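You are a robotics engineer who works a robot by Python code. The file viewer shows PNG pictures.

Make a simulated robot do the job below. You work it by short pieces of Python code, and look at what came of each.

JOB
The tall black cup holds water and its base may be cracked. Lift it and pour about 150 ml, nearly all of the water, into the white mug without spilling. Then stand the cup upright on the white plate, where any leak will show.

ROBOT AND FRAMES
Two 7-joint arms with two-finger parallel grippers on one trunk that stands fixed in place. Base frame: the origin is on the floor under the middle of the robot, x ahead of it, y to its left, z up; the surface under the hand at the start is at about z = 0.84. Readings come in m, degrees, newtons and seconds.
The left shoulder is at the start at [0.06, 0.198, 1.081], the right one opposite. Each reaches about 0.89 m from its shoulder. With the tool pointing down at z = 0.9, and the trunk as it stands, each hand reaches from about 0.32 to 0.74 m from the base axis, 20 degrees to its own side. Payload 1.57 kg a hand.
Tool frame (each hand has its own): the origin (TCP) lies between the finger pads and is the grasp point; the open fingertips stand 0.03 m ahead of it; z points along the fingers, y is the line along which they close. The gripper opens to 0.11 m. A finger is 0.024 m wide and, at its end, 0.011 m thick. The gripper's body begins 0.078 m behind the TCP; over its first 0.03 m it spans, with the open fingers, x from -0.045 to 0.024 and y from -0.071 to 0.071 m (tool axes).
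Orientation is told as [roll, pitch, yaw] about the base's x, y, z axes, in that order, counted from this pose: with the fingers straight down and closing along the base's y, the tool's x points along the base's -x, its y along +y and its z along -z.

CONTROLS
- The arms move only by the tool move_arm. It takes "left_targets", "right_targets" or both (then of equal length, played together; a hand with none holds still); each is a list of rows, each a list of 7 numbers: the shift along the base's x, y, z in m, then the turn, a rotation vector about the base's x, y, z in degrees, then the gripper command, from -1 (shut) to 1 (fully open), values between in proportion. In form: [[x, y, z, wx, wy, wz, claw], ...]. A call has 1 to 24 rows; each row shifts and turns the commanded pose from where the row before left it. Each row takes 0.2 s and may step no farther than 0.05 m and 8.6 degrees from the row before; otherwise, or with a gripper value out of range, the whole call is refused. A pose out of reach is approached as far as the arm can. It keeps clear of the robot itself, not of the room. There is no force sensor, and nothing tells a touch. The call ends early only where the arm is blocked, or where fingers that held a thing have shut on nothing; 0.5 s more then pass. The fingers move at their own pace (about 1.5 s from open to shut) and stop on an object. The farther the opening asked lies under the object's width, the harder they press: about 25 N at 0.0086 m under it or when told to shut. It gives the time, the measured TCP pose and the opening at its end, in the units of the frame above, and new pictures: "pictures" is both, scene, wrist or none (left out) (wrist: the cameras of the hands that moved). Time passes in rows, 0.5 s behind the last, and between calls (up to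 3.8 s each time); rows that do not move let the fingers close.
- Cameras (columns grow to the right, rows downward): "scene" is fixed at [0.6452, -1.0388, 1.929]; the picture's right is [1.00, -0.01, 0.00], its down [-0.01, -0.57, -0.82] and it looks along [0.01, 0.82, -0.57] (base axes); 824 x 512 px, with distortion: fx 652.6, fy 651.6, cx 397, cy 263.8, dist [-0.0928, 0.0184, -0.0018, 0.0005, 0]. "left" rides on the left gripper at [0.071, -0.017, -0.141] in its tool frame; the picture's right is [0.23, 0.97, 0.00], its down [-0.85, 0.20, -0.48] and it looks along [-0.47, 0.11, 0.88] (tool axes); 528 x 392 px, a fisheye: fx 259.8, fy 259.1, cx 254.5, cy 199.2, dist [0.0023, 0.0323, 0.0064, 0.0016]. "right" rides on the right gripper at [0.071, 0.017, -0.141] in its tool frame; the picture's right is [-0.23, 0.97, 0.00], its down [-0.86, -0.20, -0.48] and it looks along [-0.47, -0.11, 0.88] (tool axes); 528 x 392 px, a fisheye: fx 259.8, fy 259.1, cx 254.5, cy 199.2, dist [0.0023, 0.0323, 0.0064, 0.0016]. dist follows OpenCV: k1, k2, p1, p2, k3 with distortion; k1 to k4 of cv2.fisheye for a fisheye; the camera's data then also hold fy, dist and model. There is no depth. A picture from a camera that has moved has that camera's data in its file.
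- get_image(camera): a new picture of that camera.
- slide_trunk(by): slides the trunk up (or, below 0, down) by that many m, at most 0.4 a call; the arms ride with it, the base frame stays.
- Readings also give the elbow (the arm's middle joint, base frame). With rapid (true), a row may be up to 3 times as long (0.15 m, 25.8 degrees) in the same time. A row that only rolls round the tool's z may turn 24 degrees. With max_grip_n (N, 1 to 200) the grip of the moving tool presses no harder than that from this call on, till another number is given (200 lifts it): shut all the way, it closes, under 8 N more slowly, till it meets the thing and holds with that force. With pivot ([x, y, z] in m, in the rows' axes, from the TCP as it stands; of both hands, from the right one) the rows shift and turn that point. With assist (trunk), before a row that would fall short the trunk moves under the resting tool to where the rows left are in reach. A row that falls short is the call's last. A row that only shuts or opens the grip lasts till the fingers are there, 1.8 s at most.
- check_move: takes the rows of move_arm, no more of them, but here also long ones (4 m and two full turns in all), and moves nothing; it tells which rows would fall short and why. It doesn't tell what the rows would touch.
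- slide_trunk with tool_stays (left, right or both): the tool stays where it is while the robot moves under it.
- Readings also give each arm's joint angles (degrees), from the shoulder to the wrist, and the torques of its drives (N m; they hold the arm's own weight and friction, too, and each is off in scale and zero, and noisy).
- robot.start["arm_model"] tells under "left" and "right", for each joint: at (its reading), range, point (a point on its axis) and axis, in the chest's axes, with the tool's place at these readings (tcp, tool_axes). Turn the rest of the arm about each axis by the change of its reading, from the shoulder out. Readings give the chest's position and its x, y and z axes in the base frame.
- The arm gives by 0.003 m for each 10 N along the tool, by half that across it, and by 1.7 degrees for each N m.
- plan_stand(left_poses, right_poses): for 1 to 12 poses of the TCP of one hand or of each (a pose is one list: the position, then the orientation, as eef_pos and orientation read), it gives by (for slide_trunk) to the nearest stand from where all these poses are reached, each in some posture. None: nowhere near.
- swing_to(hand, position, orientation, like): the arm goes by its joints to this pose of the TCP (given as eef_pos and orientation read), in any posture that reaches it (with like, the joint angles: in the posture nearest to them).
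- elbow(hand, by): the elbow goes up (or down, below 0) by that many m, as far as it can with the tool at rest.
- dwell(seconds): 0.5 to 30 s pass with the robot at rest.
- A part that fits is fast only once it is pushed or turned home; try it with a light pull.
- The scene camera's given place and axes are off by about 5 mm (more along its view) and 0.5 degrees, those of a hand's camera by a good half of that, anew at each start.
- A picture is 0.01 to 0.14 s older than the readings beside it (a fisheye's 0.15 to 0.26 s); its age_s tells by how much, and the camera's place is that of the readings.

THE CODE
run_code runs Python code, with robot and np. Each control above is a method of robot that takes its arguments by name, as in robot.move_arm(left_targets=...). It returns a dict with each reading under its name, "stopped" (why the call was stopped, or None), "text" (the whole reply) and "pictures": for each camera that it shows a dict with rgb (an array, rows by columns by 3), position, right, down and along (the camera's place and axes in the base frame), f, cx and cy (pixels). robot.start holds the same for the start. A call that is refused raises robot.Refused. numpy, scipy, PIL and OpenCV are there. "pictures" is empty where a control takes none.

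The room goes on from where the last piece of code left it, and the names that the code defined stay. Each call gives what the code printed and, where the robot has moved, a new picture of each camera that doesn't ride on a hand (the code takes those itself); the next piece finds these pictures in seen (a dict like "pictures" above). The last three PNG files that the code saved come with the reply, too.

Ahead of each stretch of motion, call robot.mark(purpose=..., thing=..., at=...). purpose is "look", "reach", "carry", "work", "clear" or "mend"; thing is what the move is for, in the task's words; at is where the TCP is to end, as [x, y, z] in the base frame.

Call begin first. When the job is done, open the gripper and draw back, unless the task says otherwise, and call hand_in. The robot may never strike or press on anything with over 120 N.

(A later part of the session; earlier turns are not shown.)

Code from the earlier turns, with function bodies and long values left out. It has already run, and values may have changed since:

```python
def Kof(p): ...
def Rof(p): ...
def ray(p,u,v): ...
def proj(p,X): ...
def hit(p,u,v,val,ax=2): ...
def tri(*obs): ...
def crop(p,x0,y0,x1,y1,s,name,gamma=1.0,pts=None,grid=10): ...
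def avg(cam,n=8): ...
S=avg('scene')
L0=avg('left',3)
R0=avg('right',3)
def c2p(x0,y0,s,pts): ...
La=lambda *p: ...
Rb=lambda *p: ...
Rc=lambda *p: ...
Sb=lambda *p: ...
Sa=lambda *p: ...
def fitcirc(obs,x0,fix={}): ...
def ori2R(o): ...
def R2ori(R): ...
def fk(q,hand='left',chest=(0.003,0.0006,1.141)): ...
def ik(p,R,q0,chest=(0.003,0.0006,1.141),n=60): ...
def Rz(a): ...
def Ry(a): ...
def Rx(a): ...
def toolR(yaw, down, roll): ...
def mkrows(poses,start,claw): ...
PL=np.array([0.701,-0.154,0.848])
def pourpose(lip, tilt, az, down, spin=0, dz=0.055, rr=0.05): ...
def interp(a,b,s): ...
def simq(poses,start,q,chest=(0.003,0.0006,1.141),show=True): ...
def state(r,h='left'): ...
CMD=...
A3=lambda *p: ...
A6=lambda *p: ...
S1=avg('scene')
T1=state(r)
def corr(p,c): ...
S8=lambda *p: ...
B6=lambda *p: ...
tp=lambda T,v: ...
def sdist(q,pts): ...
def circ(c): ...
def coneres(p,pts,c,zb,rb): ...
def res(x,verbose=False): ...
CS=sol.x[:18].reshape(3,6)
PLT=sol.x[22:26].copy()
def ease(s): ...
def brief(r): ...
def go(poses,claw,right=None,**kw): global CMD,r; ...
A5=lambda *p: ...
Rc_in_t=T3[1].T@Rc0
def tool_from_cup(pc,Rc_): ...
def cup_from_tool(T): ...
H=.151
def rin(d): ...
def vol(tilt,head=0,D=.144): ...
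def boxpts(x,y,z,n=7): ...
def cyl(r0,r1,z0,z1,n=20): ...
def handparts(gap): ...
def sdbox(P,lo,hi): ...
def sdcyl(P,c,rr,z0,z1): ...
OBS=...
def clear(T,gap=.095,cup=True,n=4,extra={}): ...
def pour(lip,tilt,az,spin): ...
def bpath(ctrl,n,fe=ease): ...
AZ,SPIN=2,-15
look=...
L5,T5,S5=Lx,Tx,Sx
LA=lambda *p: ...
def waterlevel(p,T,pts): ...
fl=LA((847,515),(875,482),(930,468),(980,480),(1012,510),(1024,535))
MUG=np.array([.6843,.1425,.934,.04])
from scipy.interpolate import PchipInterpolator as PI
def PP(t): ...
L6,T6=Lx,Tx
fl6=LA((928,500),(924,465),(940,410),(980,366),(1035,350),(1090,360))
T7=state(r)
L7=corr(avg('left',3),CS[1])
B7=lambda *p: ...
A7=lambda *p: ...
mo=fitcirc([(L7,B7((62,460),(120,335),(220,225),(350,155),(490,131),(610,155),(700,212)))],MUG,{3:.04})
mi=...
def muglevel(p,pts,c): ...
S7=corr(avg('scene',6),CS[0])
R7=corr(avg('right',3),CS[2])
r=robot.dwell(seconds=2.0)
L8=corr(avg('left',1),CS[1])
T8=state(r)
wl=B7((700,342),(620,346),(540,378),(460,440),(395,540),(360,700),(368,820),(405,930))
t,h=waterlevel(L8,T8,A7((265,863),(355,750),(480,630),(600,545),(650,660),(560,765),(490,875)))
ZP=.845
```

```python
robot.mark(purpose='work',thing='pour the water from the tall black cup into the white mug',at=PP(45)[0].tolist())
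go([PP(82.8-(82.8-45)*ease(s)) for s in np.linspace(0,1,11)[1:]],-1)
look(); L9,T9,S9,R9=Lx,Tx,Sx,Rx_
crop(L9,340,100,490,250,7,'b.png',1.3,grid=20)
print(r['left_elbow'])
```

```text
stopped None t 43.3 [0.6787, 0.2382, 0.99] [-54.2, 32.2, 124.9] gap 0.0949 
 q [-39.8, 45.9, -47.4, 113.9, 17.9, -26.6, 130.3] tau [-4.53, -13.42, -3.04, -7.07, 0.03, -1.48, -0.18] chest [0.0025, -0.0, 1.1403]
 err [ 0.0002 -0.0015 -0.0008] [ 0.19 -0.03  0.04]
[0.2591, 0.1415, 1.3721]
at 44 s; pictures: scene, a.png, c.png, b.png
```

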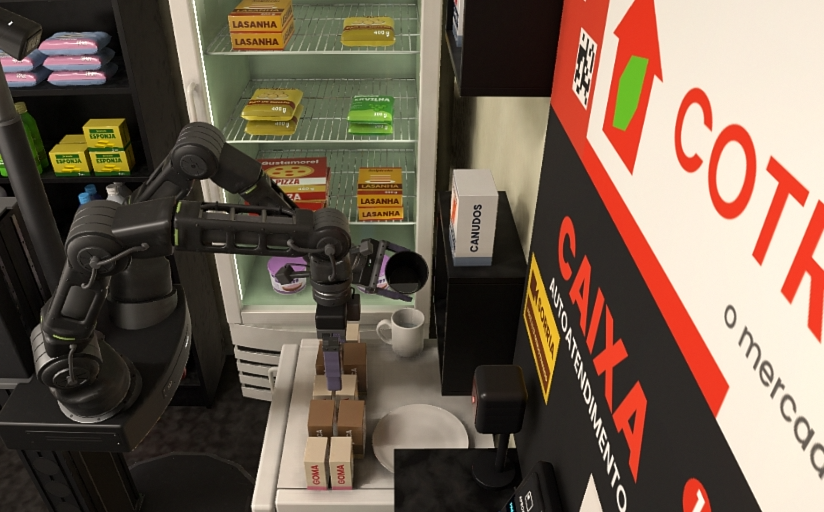

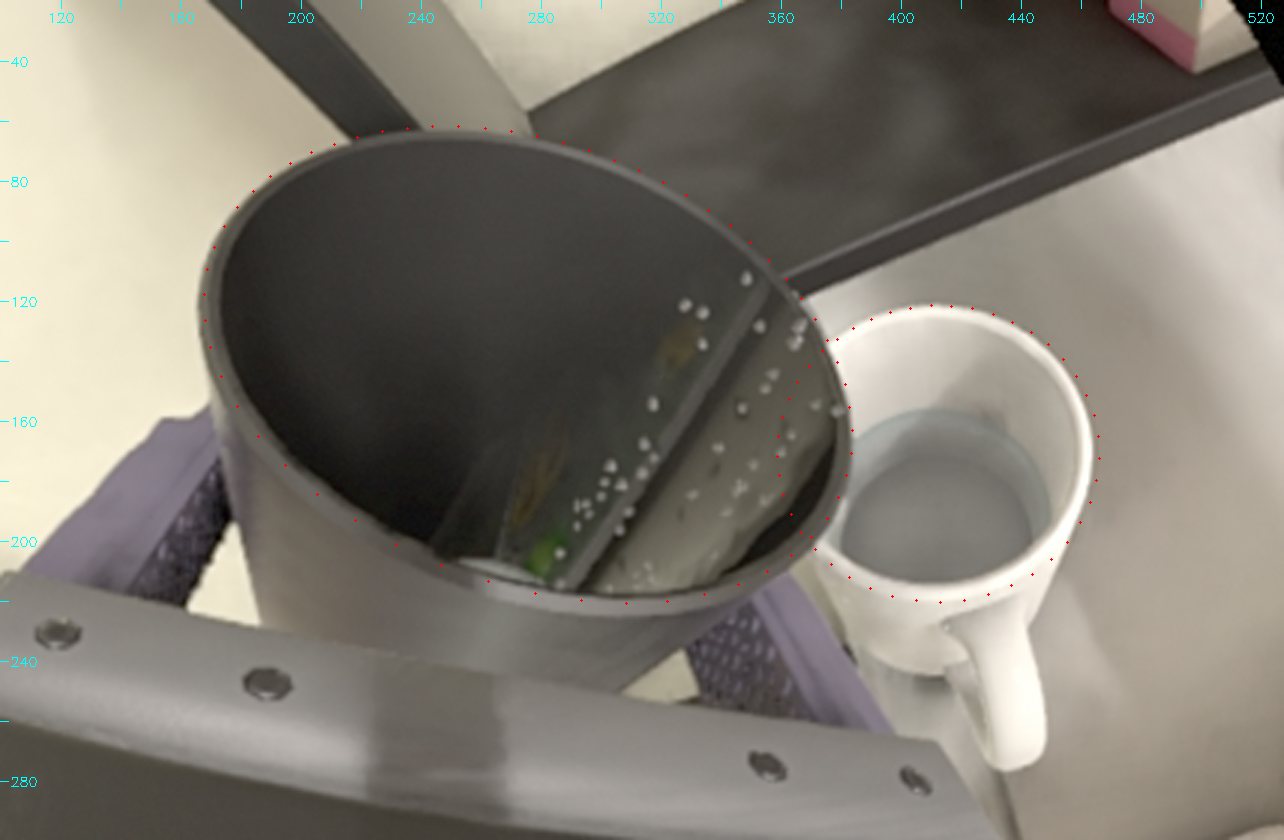

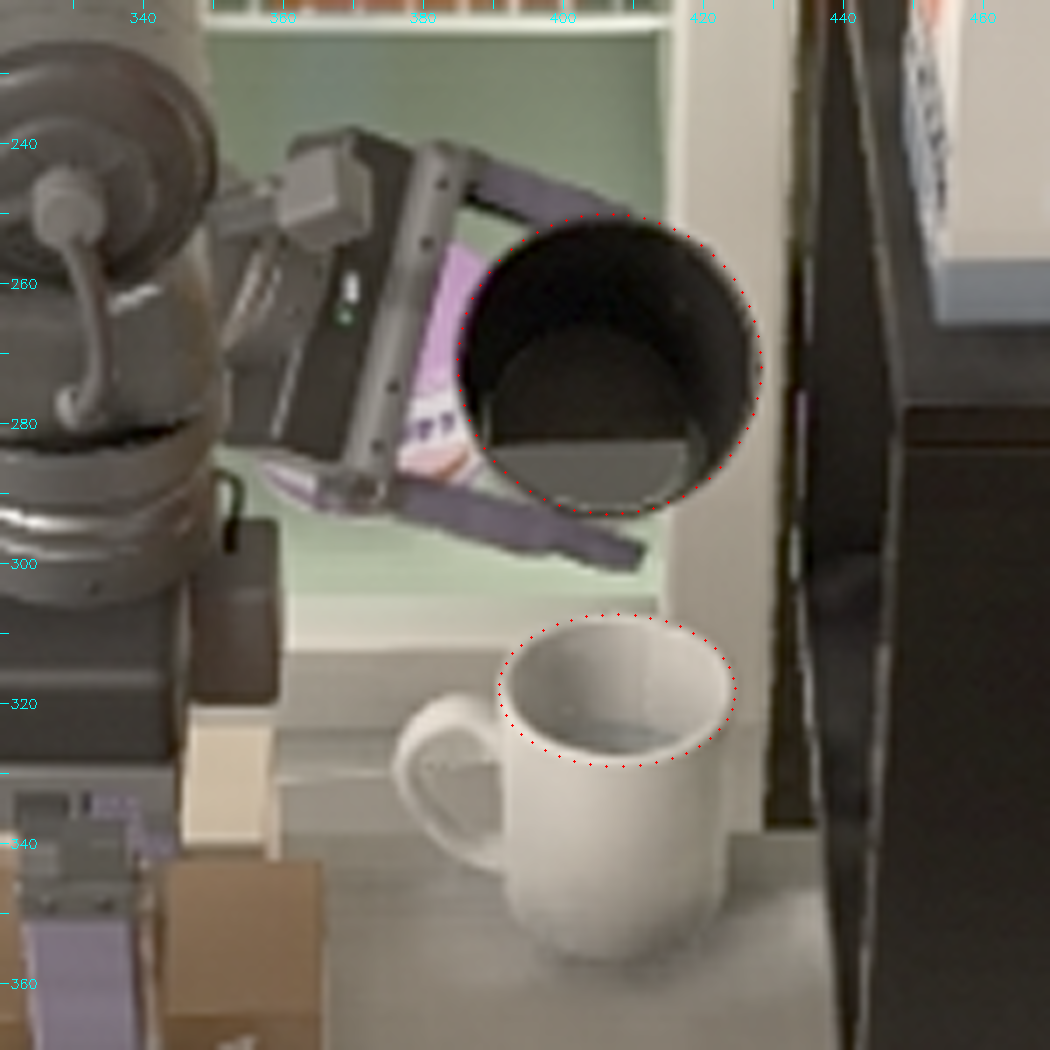

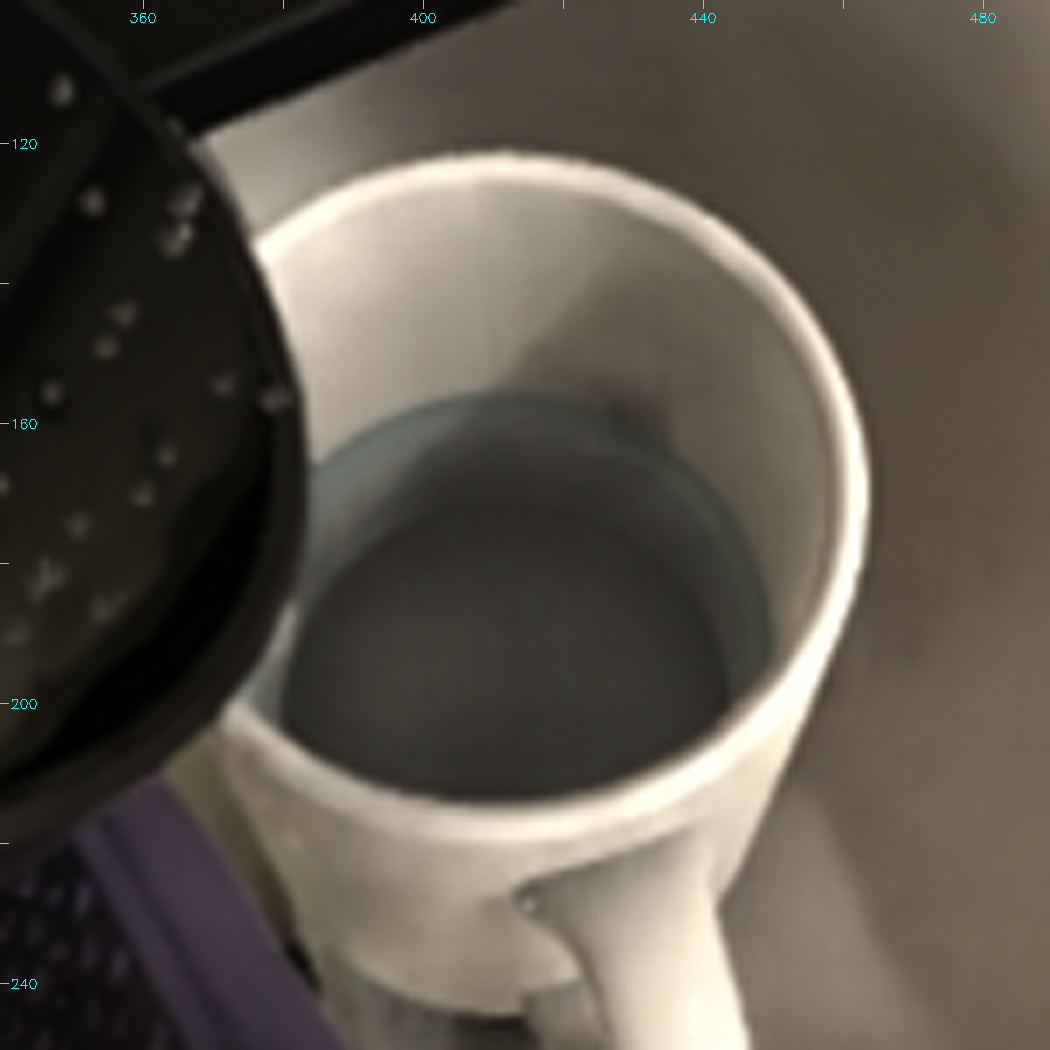

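```python
C7=lambda *p:c2p(340,100,7,p); SC=lambda *p:c2p(320,220,7,p)
wl=C7((320,462),(400,413),(490,392),(590,403),(680,455),(745,535),(775,640))
print(muglevel(L9,wl,MUG),muglevel(S9,SC((612,722)),MUG),fitcirc([(L9,wl)],[MUG[0],MUG[1],.885,.035],{0:MUG[0],1:MUG[1]+.0005}))
t,h=waterlevel(S9,T9,SC((690,441),(487,443),(670,485),(610,505),(530,490)));print(t,h,vol(t,np.median(h)))
t,h=waterlevel(L9,T9,LA((460,560),(510,566),(545,582)));print(t,h,vol(t,np.median(h)))
PL=PLT
W=np.vstack([circ(PL)[::6],circ([PL[0],PL[1],.845,.041])[::10],circ([PL[0],PL[1],.845,.06])[::10]])
crop(R9,170,60,400,280,5,'a.png',1.2,pts=proj(R9,W))
a=L0['rgb'].copy(); a=np.clip((a-130)*2.6,0,255)
crop(a,0,100,120,240,8,'b.png',1.,pts=proj(corr(L0,CS[1]),W))
a=S9['rgb'].copy(); a=np.clip((a-100)*2.6,0,255)
crop(a,360,390,480,490,8,'c.png',1.,pts=proj(S9,W))
```

```text
[0.8896 0.8886 0.8879 0.8871 0.8845 0.8812 0.8743] [0.8889] (array([0.6843, 0.143 , 0.893 , 0.033 ]), np.float64(0.5120412680555977))
Traceback (most recent call last):
  File "code26", line 5, in <module>
    t,h=waterlevel(S9,T9,SC((690,441),(487,443),(670,485),(610,505),(530,490)));print(t,h,vol(t,np.median(h)))
        ~~~~~~~~~~^^^^^^^^^^^^^^^^^^^^^^^^^^^^^^^^^^^^^^^^^^^^^^^^^^^^^^^^^^^^^
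  File "code18", line 8, in waterlevel
    ins=np.where((np.hypot(Y[:,0],Y[:,1])<rin(-Y[:,2]))&(Y[:,2]<0.002))[0];zs.append(X[ins[-1],2])
                                                                                       ~~~^^^^
IndexError: index -1 is out of bounds for axis 0 with size 0
at 44 s; pictures: none, as the robot has not moved
```

```python
t,h=waterlevel(S9,T9,SC((688,443),(665,480)));print(t,h,vol(t,np.median(h)))
t,h=waterlevel(L9,T9,LA((470,560),(510,566),(540,579)));print(t,h,vol(t,np.median(h)))
PL=PLT
W=np.vstack([circ(PL)[::6],circ([PL[0],PL[1],.845,.041])[::10],circ([PL[0],PL[1],.845,.06])[::10]])
crop(R9,170,60,400,280,5,'a.png',1.2,pts=proj(R9,W))
a=L0['rgb'].copy(); a=np.clip((a-130)*2.6,0,255)
crop(a,0,100,120,240,8,'b.png',1.,pts=proj(corr(L0,CS[1]),W))
a=S9['rgb'].copy(); a=np.clip((a-100)*2.6,0,255)
crop(a,360,390,480,490,8,'c.png',1.,pts=proj(S9,W))
```

```text
45.19136732469196 [-0.0869 -0.1181] 0.0
45.19136732469196 [-0.0773 -0.0776 -0.0767] 14.281495230096157
at 44 s; pictures: a.png, b.png, c.png
```

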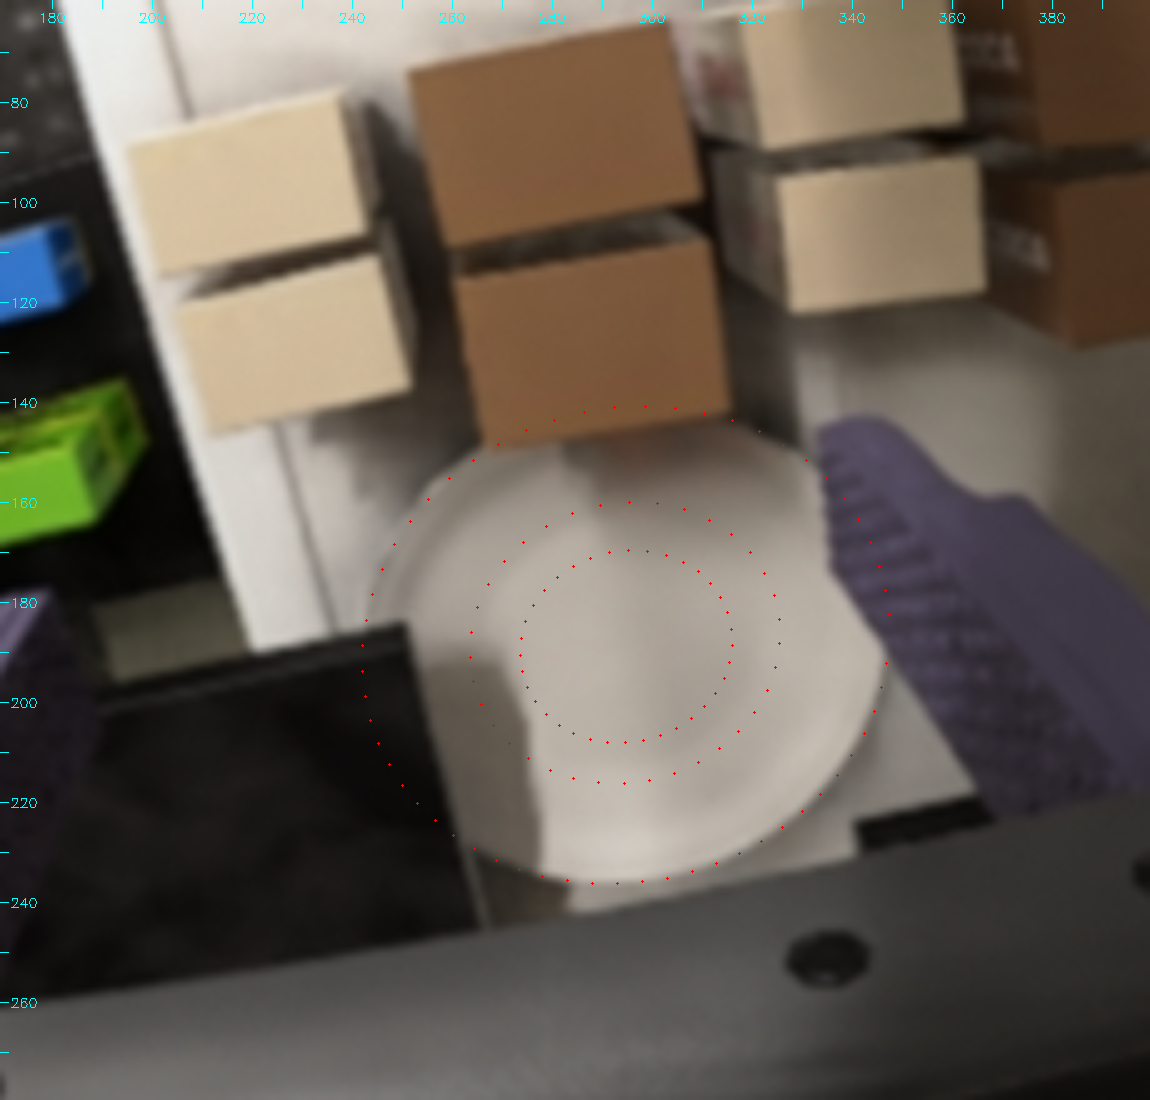

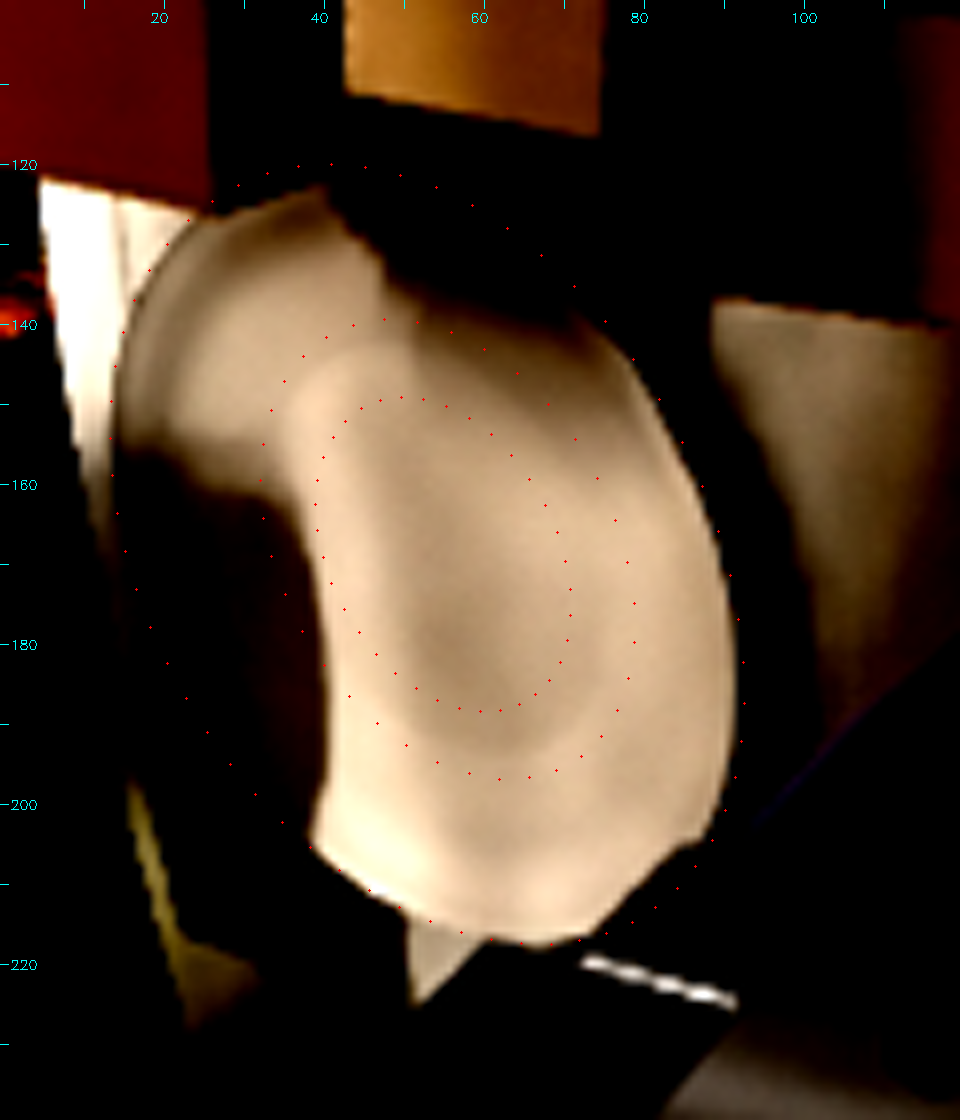

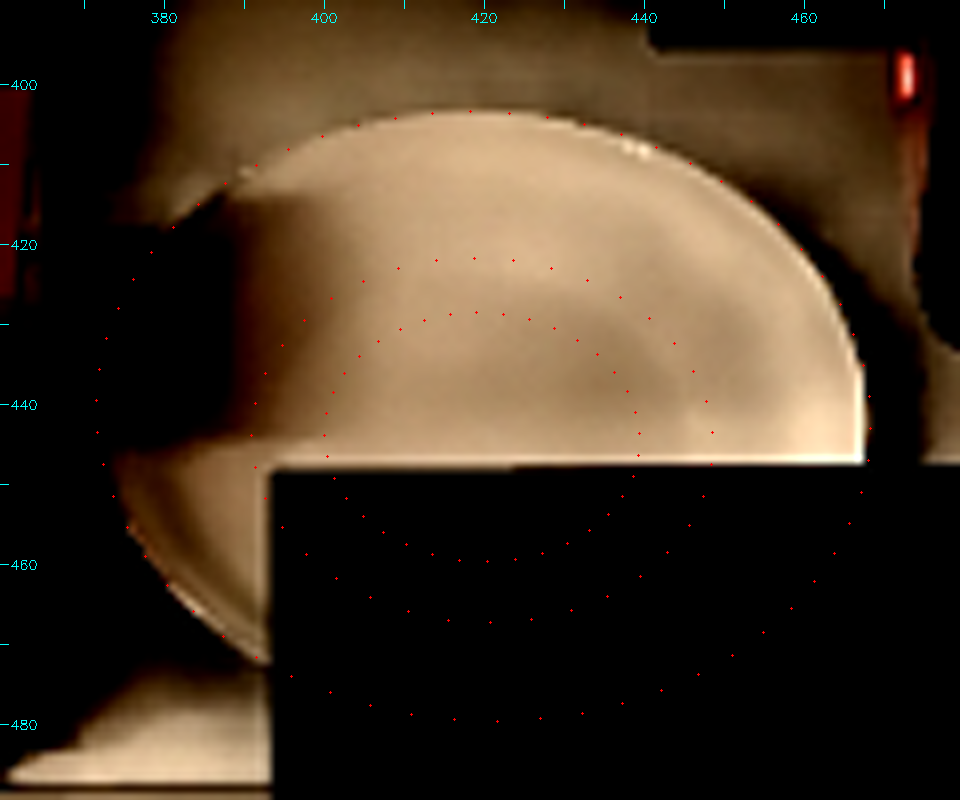

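```python
Sc=corr(S,CS[0]);L0c=corr(L0,CS[1]);R0c=corr(R0,CS[2])
R5=lambda *p:c2p(170,60,5,p)
TR=state(robot.start,'right')
for w in [.01,.015,.02,.03]:
    print(w,[ (TR[1].T@(hit(Sc,*Sb(q)[0],TR[0][1]+s*w,1)-TR[0])).round(3) for q,s in [((122,246),1),((125,312),-1),((125,402),-1)]])
print('counter',tri((Sc,*Sb((326,1014))[0]),(R9,*R5((411,643))[0]),(R0c,*Rc((507,945))[0])), hit(Sc,*Sb((800,1011))[0],.919),hit(R9,*R5((487,928))[0],.919))
print('shelf corner',tri((Sc,*Sb((612,694))[0]),(R9,*R5((855,821))[0]),(L0c,*La((303,991))[0])))
print('brown',hit(R9,*R5((731,411))[0],.939),hit(R9,*R5((484,451))[0],.939))
print('table: goma foot',hit(Sc,*Sb((74,1258))[0],hit(R9,*R5((211,437))[0],.929)[1],1),hit(R9,*R5((211,437))[0],.929),hit(Sc,*Sb((64,1092))[0],.929))
print('seam',tri((L0c,*La((1197,38))[0]),(R0c,*c2p(0,0,2,[(897,25)])[0])))
W=np.vstack([v@T9[1].T+T9[0] for k,v in handparts(.095).items() if k in('fing',)])
crop(S1,330,70,450,200,8,'a.png',0.7,pts=proj(corr(S1,CS[0]),np.array([tp(T1,[x,y,z]) for x in(-.012,.012) for y,z in [(.066,.03),(.066,-.005),(.071,-.005),(.071,-.078)]])))
crop(S9,300,270,380,400,9,'b.png',0.6)
```

```text
0.01 [array([-0.044,  0.01 , -0.122]), array([-0.045, -0.01 , -0.115]), array([-0.044, -0.01 , -0.08 ])]
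0.015 [array([-0.044,  0.015, -0.118]), array([-0.046, -0.015, -0.119]), array([-0.045, -0.015, -0.085])]
0.02 [array([-0.043,  0.02 , -0.114]), array([-0.046, -0.02 , -0.123]), array([-0.045, -0.02 , -0.089])]
0.03 [array([-0.043,  0.03 , -0.105]), array([-0.047, -0.03 , -0.132]), array([-0.046, -0.03 , -0.099])]
counter (array([ 0.6504, -0.2303,  0.9177]), [0.0001, 0.0012, 0.0011]) [ 0.8029 -0.2315  0.919 ] [ 0.7652 -0.23    0.919 ]
shelf corner (array([ 0.7498, -0.0948,  0.9216]), [0.0007, 0.0009, 0.0004])
brown [ 0.5884 -0.1239  0.939 ] [ 0.5855 -0.194   0.939 ]
table: goma foot [ 0.5682 -0.2695  0.842 ] [ 0.5663 -0.2695  0.929 ] [ 0.5687 -0.2699  0.929 ]
seam (array([0.4207, 0.1439, 0.8382]), [0.001, 0.001])
at 44 s; pictures: a.png, b.png
```

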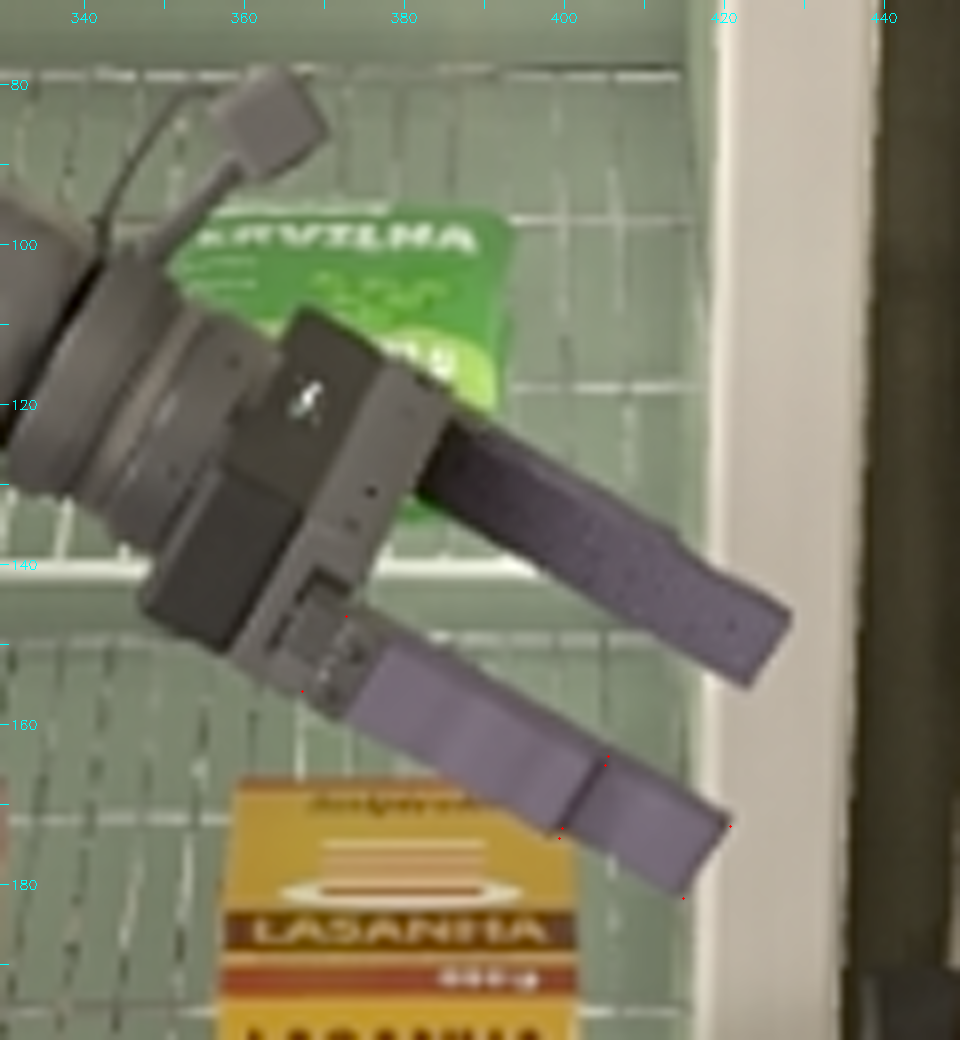

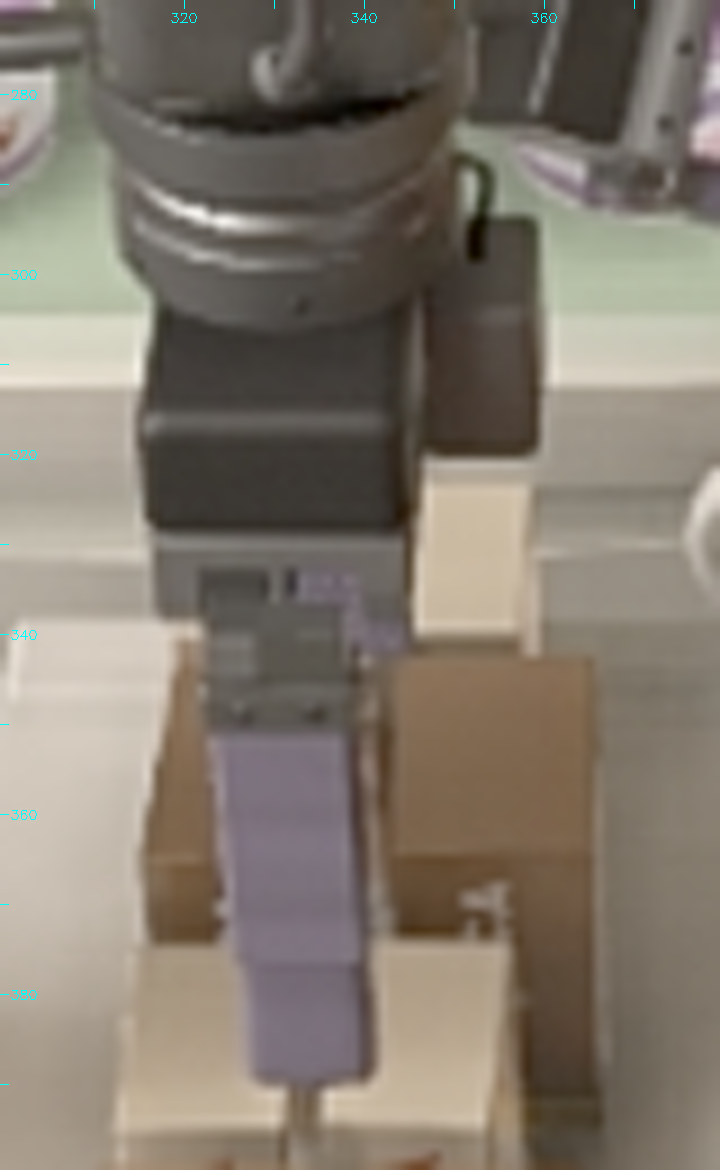

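```python
def handparts(gap):
    g=gap/2
    return {'fing':np.vstack([boxpts((-.012,.012),(s*g,s*(g+.011)),(-.005,.03)) for s in (1,-1)]+[boxpts((-.012,.012),(s*g,s*(g+.016)),(-.078,-.005),9) for s in (1,-1)]),
     'body':boxpts((-.024,.024),(-.066,.066),(-.13,-.078)),'lug':boxpts((-.045,-.02),(-.025,.025),(-.125,-.083)),
     'wrist':cyl(.04,.045,-.13,-.28),'cam':boxpts((.055,.1),(-.037,.003),(-.17,-.13))}
OBS['counter']=lambda P:sdbox(P,[.65,-1,.88],[.95,-.230,.919])
OBS['brown']=lambda P:np.minimum(sdbox(P,[.48,-.019,.84],[.588,.052,.94]),sdbox(P,[.48,-.194,.84],[.588,-.123,.94]))
top_=OBS.pop('top',None)
for yaw in [-25,-30,-35,-40,-45,-50]:
    for dx,dy in [(0,0),(-.004,.002),(-.003,.005)]:
        T=tool_from_cup(np.array([PLT[0]+dx,PLT[1]+dy,ZP+H]),Rz(yaw));print(yaw,dx,dy,clear(T,gap=.11,cup=False,n=3))
```

```text
-25 0 0 [(0.001, 'fing', 'counter'), (0.009, 'lug', 'brown'), (0.012, 'fing', 'shelf')]
-25 -0.004 0.002 [(0.003, 'fing', 'counter'), (0.007, 'lug', 'brown'), (0.012, 'fing', 'shelf')]
-25 -0.003 0.005 [(0.006, 'fing', 'counter'), (0.007, 'lug', 'brown'), (0.009, 'fing', 'shelf')]
-30 0 0 [(0.002, 'fing', 'counter'), (0.01, 'lug', 'brown'), (0.011, 'fing', 'shelf')]
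-30 -0.004 0.002 [(0.004, 'fing', 'counter'), (0.008, 'lug', 'brown'), (0.014, 'fing', 'shelf')]
-30 -0.003 0.005 [(0.007, 'fing', 'counter'), (0.009, 'lug', 'brown'), (0.01, 'fing', 'shelf')]
-35 0 0 [(0.003, 'fing', 'counter'), (0.009, 'fing', 'shelf'), (0.014, 'lug', 'brown')]
-35 -0.004 0.002 [(0.005, 'fing', 'counter'), (0.01, 'fing', 'shelf'), (0.013, 'lug', 'brown')]
-35 -0.003 0.005 [(0.008, 'fing', 'counter'), (0.008, 'fing', 'shelf'), (0.015, 'lug', 'brown')]
-40 0 0 [(0.005, 'fing', 'counter'), (0.008, 'fing', 'shelf'), (0.019, 'body', 'brown')]
-40 -0.004 0.002 [(0.007, 'fing', 'counter'), (0.009, 'fing', 'shelf'), (0.017, 'body', 'brown')]
-40 -0.003 0.005 [(0.006, 'fing', 'shelf'), (0.01, 'fing', 'counter'), (0.017, 'body', 'brown')]
-45 0 0 [(0.007, 'fing', 'counter'), (0.007, 'fing', 'shelf'), (0.019, 'body', 'brown')]
-45 -0.004 0.002 [(0.009, 'fing', 'counter'), (0.009, 'fing', 'shelf'), (0.017, 'body', 'brown')]
-45 -0.003 0.005 [(0.006, 'fing', 'shelf'), (0.012, 'fing', 'counter'), (0.018, 'body', 'brown')]
-50 0 0 [(0.006, 'fing', 'shelf'), (0.01, 'fing', 'counter'), (0.02, 'body', 'brown')]
-50 -0.004 0.002 [(0.008, 'fing', 'shelf'), (0.012, 'fing', 'counter'), (0.018, 'body', 'brown')]
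-50 -0.003 0.005 [(0.005, 'fing', 'shelf'), (0.015, 'fing', 'counter'), (0.018, 'body', 'brown')]
at 44 s; pictures: none, as the robot has not moved
```

```python
OBS['rhand']=lambda P:np.minimum(sdbox(P,[.537,-.27,1.114],[.562,-.127,1.225]),sdbox(P,[.45,-.27,1.22],[.595,-.127,1.45]))
YP=-43; PC=np.array([PLT[0]-.005,PLT[1]+.002,ZP+H])
TP=tool_from_cup(PC,Rz(YP)); TA=(TP[0]+[0,0,.035],TP[1]); print(TP[0])
X,s=bpath([CMD[0],[.675,.232,1.03],[.668,.19,1.065],[.666,.09,1.065],[.668,-.02,1.035],[.676,-.11,1.0],[.696,-.155,.992],TA[0]],24)
poses=[]
for x,v in zip(X,s):
    a=ease(np.clip(v/.42,0,1)); b=ease(np.clip((v-.1)/.8,0,1))
    Rc_=Rz(AZ+(YP-SPIN-AZ)*b)@Rx(45*(1-a))@Rz(SPIN)
    poses.append((x,Rc_@Rc_in_t.T))
for p in poses: print(p[0].round(3),clear(p,n=2),[c for c in clear(p,n=99) if c[2]=='rhand'][0])
rows=np.array(mkrows(poses,CMD,-1));print(np.linalg.norm(rows[:,:3],axis=1).max(),np.linalg.norm(rows[:,3:6],axis=1).max())
TW=(TP[0]-.11*TP[1][:,2],TP[1])
c=robot.check_move(left_targets=mkrows(poses[1::2]+[TP,TW],CMD,-1));print(c['text'])
if 'every row is in reach' in c['text'] and min(clear(p)[0][0] for p in poses)>.014 and np.linalg.norm(rows[:,3:6],axis=1).max()<8.6:
    robot.mark(purpose='carry',thing='tall black cup onto the white plate',at=TP[0].tolist())
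    go(poses,-1)
    def look2():
        global Lx,Rx_,Sx,Tx
        Lx=corr(avg('left',3),CS[1]);Rx_=corr(avg('right',3),CS[2]);Sx=corr(avg('scene',4),CS[0]);Tx=state(r)
        pc,Rc_=cup_from_tool(Tx)
        W=np.vstack([circ([0,0,0,.051])[::6]@Rc_.T+pc,circ([0,0,-H,.041])[::10]@Rc_.T+pc,circ(PLT)[::6],np.linspace([.65,-.2303,.918],[.85,-.2303,.918],30),np.linspace([.75,-.095,.922],[.75,-.095,1.1],30)])
        crop(Lx,0,0,528,330,3,'a.png',0.6,grid=20,pts=proj(Lx,W))
        crop(Rx_,200,80,420,280,5,'b.png',0.7,pts=proj(Rx_,W))
        crop(Sx,330,310,490,490,6,'c.png',0.6,pts=proj(Sx,W))
    look2()
```

```text
[ 0.6982 -0.1571  0.9391]
[0.678 0.239 0.993] [(0.018, 'cup', 'shelf'), (0.019, 'fing', 'mug')] (0.261, 'cam', 'rhand')
[0.678 0.238 1.   ] [(0.018, 'cup', 'shelf'), (0.022, 'fing', 'mug')] (0.26, 'cam', 'rhand')
[0.677 0.234 1.01 ] [(0.019, 'cup', 'shelf'), (0.027, 'fing', 'mug')] (0.259, 'cam', 'rhand')
[0.675 0.228 1.022] [(0.021, 'cup', 'shelf'), (0.033, 'fing', 'mug')] (0.259, 'cam', 'rhand')
[0.673 0.218 1.036] [(0.023, 'cup', 'shelf'), (0.041, 'fing', 'shelf')] (0.259, 'cam', 'rhand')
[0.671 0.202 1.048] [(0.025, 'cup', 'shelf'), (0.035, 'cup', 'mug')] (0.252, 'body', 'rhand')
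[0.669 0.182 1.057] [(0.02, 'cup', 'mug'), (0.028, 'cup', 'shelf')] (0.24, 'body', 'rhand')
[0.668 0.158 1.062] [(0.026, 'cup', 'mug'), (0.03, 'cup', 'shelf')] (0.226, 'body', 'rhand')
[0.667 0.132 1.063] [(0.031, 'cup', 'mug'), (0.031, 'cup', 'shelf')] (0.209, 'body', 'rhand')
[0.667 0.104 1.062] [(0.031, 'cup', 'shelf'), (0.032, 'fing', 'shelf')] (0.191, 'body', 'rhand')
[0.667 0.077 1.058] [(0.03, 'cup', 'mug'), (0.03, 'fing', 'shelf')] (0.168, 'fing', 'rhand')
[0.667 0.049 1.053] [(0.027, 'fing', 'shelf'), (0.029, 'cup', 'mug')] (0.146, 'body', 'rhand')
[0.668 0.021 1.046] [(0.025, 'fing', 'shelf'), (0.03, 'cup', 'shelf')] (0.124, 'body', 'rhand')
[ 0.669 -0.006  1.038] [(0.022, 'fing', 'shelf'), (0.029, 'cup', 'shelf')] (0.103, 'body', 'rhand')
[ 0.67  -0.032  1.029] [(0.019, 'fing', 'shelf'), (0.028, 'cup', 'shelf')] (0.085, 'body', 'rhand')
[ 0.672 -0.056  1.021] [(0.016, 'fing', 'shelf'), (0.026, 'cup', 'shelf')] (0.071, 'body', 'rhand')
[ 0.675 -0.079  1.013] [(0.013, 'fing', 'shelf'), (0.023, 'cup', 'shelf')] (0.06, 'body', 'rhand')
[ 0.678 -0.1    1.006] [(0.008, 'fing', 'shelf'), (0.02, 'cup', 'shelf')] (0.051, 'body', 'rhand')
[ 0.683 -0.119  1.   ] [(0.005, 'fing', 'shelf'), (0.019, 'cup', 'shelf')] (0.043, 'body', 'rhand')
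[ 0.688 -0.135  0.995] [(0.013, 'fing', 'shelf'), (0.022, 'cup', 'shelf')] (0.039, 'body', 'rhand')
[ 0.693 -0.147  0.989] [(0.014, 'fing', 'shelf'), (0.026, 'cup', 'shelf')] (0.043, 'body', 'rhand')
[ 0.696 -0.154  0.982] [(0.016, 'fing', 'shelf'), (0.029, 'cup', 'shelf')] (0.051, 'body', 'rhand')
[ 0.698 -0.157  0.976] [(0.017, 'fing', 'shelf'), (0.029, 'cup', 'counter')] (0.054, 'wrist', 'rhand')
[ 0.698 -0.157  0.974] [(0.017, 'fing', 'shelf'), (0.028, 'cup', 'counter')] (0.055, 'wrist', 'rhand')
0.028468726481423037 8.642333839596763
every row is in reach
at 44 s; pictures: scene
```

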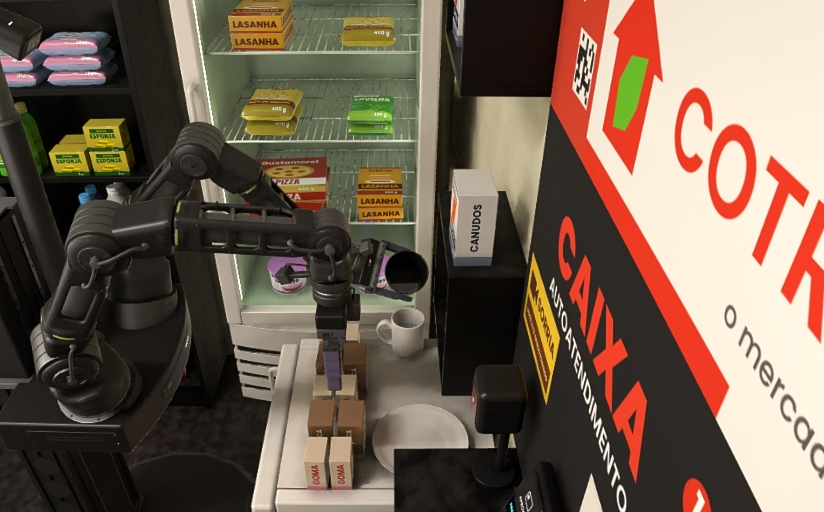

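```python
X,s=bpath([CMD[0],[.675,.234,1.035],[.668,.19,1.072],[.663,.09,1.068],[.66,-.02,1.035],[.66,-.10,1.005],[.672,-.145,.997],[.695,-.158,.99],TA[0]],24)
poses=[]
for x,v in zip(X,s):
    a=1-(1-np.clip(v/.42,0,1))**1.6; b=ease(np.clip((v-.1)/.87,0,1))
    Rc_=Rz(AZ+(YP-SPIN-AZ)*b)@Rx(45*(1-a))@Rz(SPIN)
    poses.append((x,Rc_@Rc_in_t.T))
for p in poses: print(p[0].round(3),clear(p,n=2),[c for c in clear(p,n=99) if c[2]=='rhand'][0])
rows=np.array(mkrows(poses,CMD,-1));print(np.linalg.norm(rows[:,:3],axis=1).max(),np.linalg.norm(rows[:,3:6],axis=1).max())
c=robot.check_move(left_targets=mkrows(poses[1::2]+[TP,TW],CMD,-1));print(c['text'])
def look2():
    global Lx,Rx_,Sx,Tx
    Lx=corr(avg('left',3),CS[1]);Rx_=corr(avg('right',3),CS[2]);Sx=corr(avg('scene',4),CS[0]);Tx=state(r)
    pc,Rc_=cup_from_tool(Tx)
    W=np.vstack([circ([0,0,0,.051])[::6]@Rc_.T+pc,circ([0,0,-H,.041])[::10]@Rc_.T+pc,circ(PLT)[::6],np.linspace([.65,-.2303,.918],[.85,-.2303,.918],30),np.linspace([.75,-.095,.922],[.75,-.095,1.1],30)])
    crop(Lx,0,0,528,330,3,'a.png',0.6,grid=20,pts=proj(Lx,W))
    crop(Rx_,200,80,420,280,5,'b.png',0.7,pts=proj(Rx_,W))
    crop(Sx,330,310,490,490,6,'c.png',0.6,pts=proj(Sx,W))
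if 'every row is in reach' in c['text'] and min(clear(p)[0][0] for p in poses)>.014 and np.linalg.norm(rows[:,3:6],axis=1).max()<8.6:
    robot.mark(purpose='carry',thing='tall black cup onto the white plate',at=TP[0].tolist())
    go(poses,-1)
    look2()
```

```text
[0.678 0.239 0.993] [(0.018, 'cup', 'shelf'), (0.019, 'fing', 'mug')] (0.263, 'cam', 'rhand')
[0.678 0.238 1.   ] [(0.018, 'cup', 'shelf'), (0.022, 'fing', 'mug')] (0.268, 'cam', 'rhand')
[0.677 0.236 1.011] [(0.019, 'cup', 'shelf'), (0.027, 'fing', 'mug')] (0.275, 'cam', 'rhand')
[0.675 0.23  1.024] [(0.021, 'cup', 'shelf'), (0.037, 'fing', 'mug')] (0.28, 'body', 'rhand')
[0.673 0.221 1.039] [(0.023, 'cup', 'shelf'), (0.04, 'cup', 'mug')] (0.273, 'body', 'rhand')
[0.671 0.205 1.053] [(0.025, 'cup', 'mug'), (0.026, 'cup', 'shelf')] (0.263, 'body', 'rhand')
[0.669 0.184 1.062] [(0.027, 'cup', 'mug'), (0.028, 'cup', 'shelf')] (0.249, 'body', 'rhand')
[0.667 0.159 1.067] [(0.031, 'cup', 'shelf'), (0.034, 'cup', 'mug')] (0.231, 'body', 'rhand')
[0.665 0.132 1.068] [(0.032, 'cup', 'shelf'), (0.036, 'fing', 'shelf')] (0.21, 'body', 'rhand')
[0.664 0.104 1.066] [(0.034, 'cup', 'shelf'), (0.036, 'fing', 'shelf')] (0.189, 'body', 'rhand')
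[0.663 0.075 1.061] [(0.032, 'cup', 'mug'), (0.035, 'cup', 'shelf')] (0.164, 'fing', 'rhand')
[0.662 0.046 1.054] [(0.031, 'cup', 'mug'), (0.034, 'fing', 'shelf')] (0.14, 'body', 'rhand')
[0.661 0.018 1.046] [(0.032, 'fing', 'shelf'), (0.036, 'cup', 'brown')] (0.117, 'body', 'rhand')
[ 0.661 -0.01   1.037] [(0.031, 'fing', 'shelf'), (0.033, 'cup', 'brown')] (0.095, 'body', 'rhand')
[ 0.66  -0.037  1.028] [(0.03, 'fing', 'shelf'), (0.035, 'cup', 'brown')] (0.076, 'body', 'rhand')
[ 0.66  -0.063  1.019] [(0.028, 'fing', 'shelf'), (0.037, 'cup', 'shelf')] (0.061, 'body', 'rhand')
[ 0.661 -0.087  1.011] [(0.027, 'fing', 'shelf'), (0.036, 'cup', 'shelf')] (0.051, 'body', 'rhand')
[ 0.664 -0.109  1.004] [(0.023, 'fing', 'shelf'), (0.035, 'cup', 'shelf')] (0.044, 'body', 'rhand')
[ 0.669 -0.129  1.   ] [(0.021, 'fing', 'shelf'), (0.036, 'body', 'rhand')] (0.036, 'body', 'rhand')
[ 0.678 -0.144  0.996] [(0.026, 'fing', 'shelf'), (0.035, 'cup', 'shelf')] (0.036, 'body', 'rhand')
[ 0.688 -0.153  0.99 ] [(0.021, 'fing', 'shelf'), (0.033, 'cup', 'shelf')] (0.041, 'body', 'rhand')
[ 0.695 -0.157  0.983] [(0.019, 'fing', 'shelf'), (0.029, 'cup', 'counter')] (0.05, 'body', 'rhand')
[ 0.698 -0.157  0.976] [(0.018, 'fing', 'shelf'), (0.028, 'cup', 'counter')] (0.054, 'wrist', 'rhand')
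[ 0.698 -0.157  0.974] [(0.017, 'fing', 'shelf'), (0.028, 'cup', 'counter')] (0.055, 'wrist', 'rhand')
0.029571702777215065 6.089496231003546
every row is in reach
stopped None t 48.6 [0.6989, -0.1588, 0.9734] [-0.8, 61.2, 136.1] gap 0.0949 
 q [-8.9, 60.5, 16.7, 84.2, -4.3, -10.8, 144.0] tau [-5.61, -20.25, 4.6, -6.98, -0.1, -1.09, -0.21] chest [0.0029, -0.0005, 1.1405]
 err [ 0.0007 -0.0017 -0.0007] [ 0.52  0.06 -0.29]
at 49 s; pictures: scene, a.png, b.png, c.png
```

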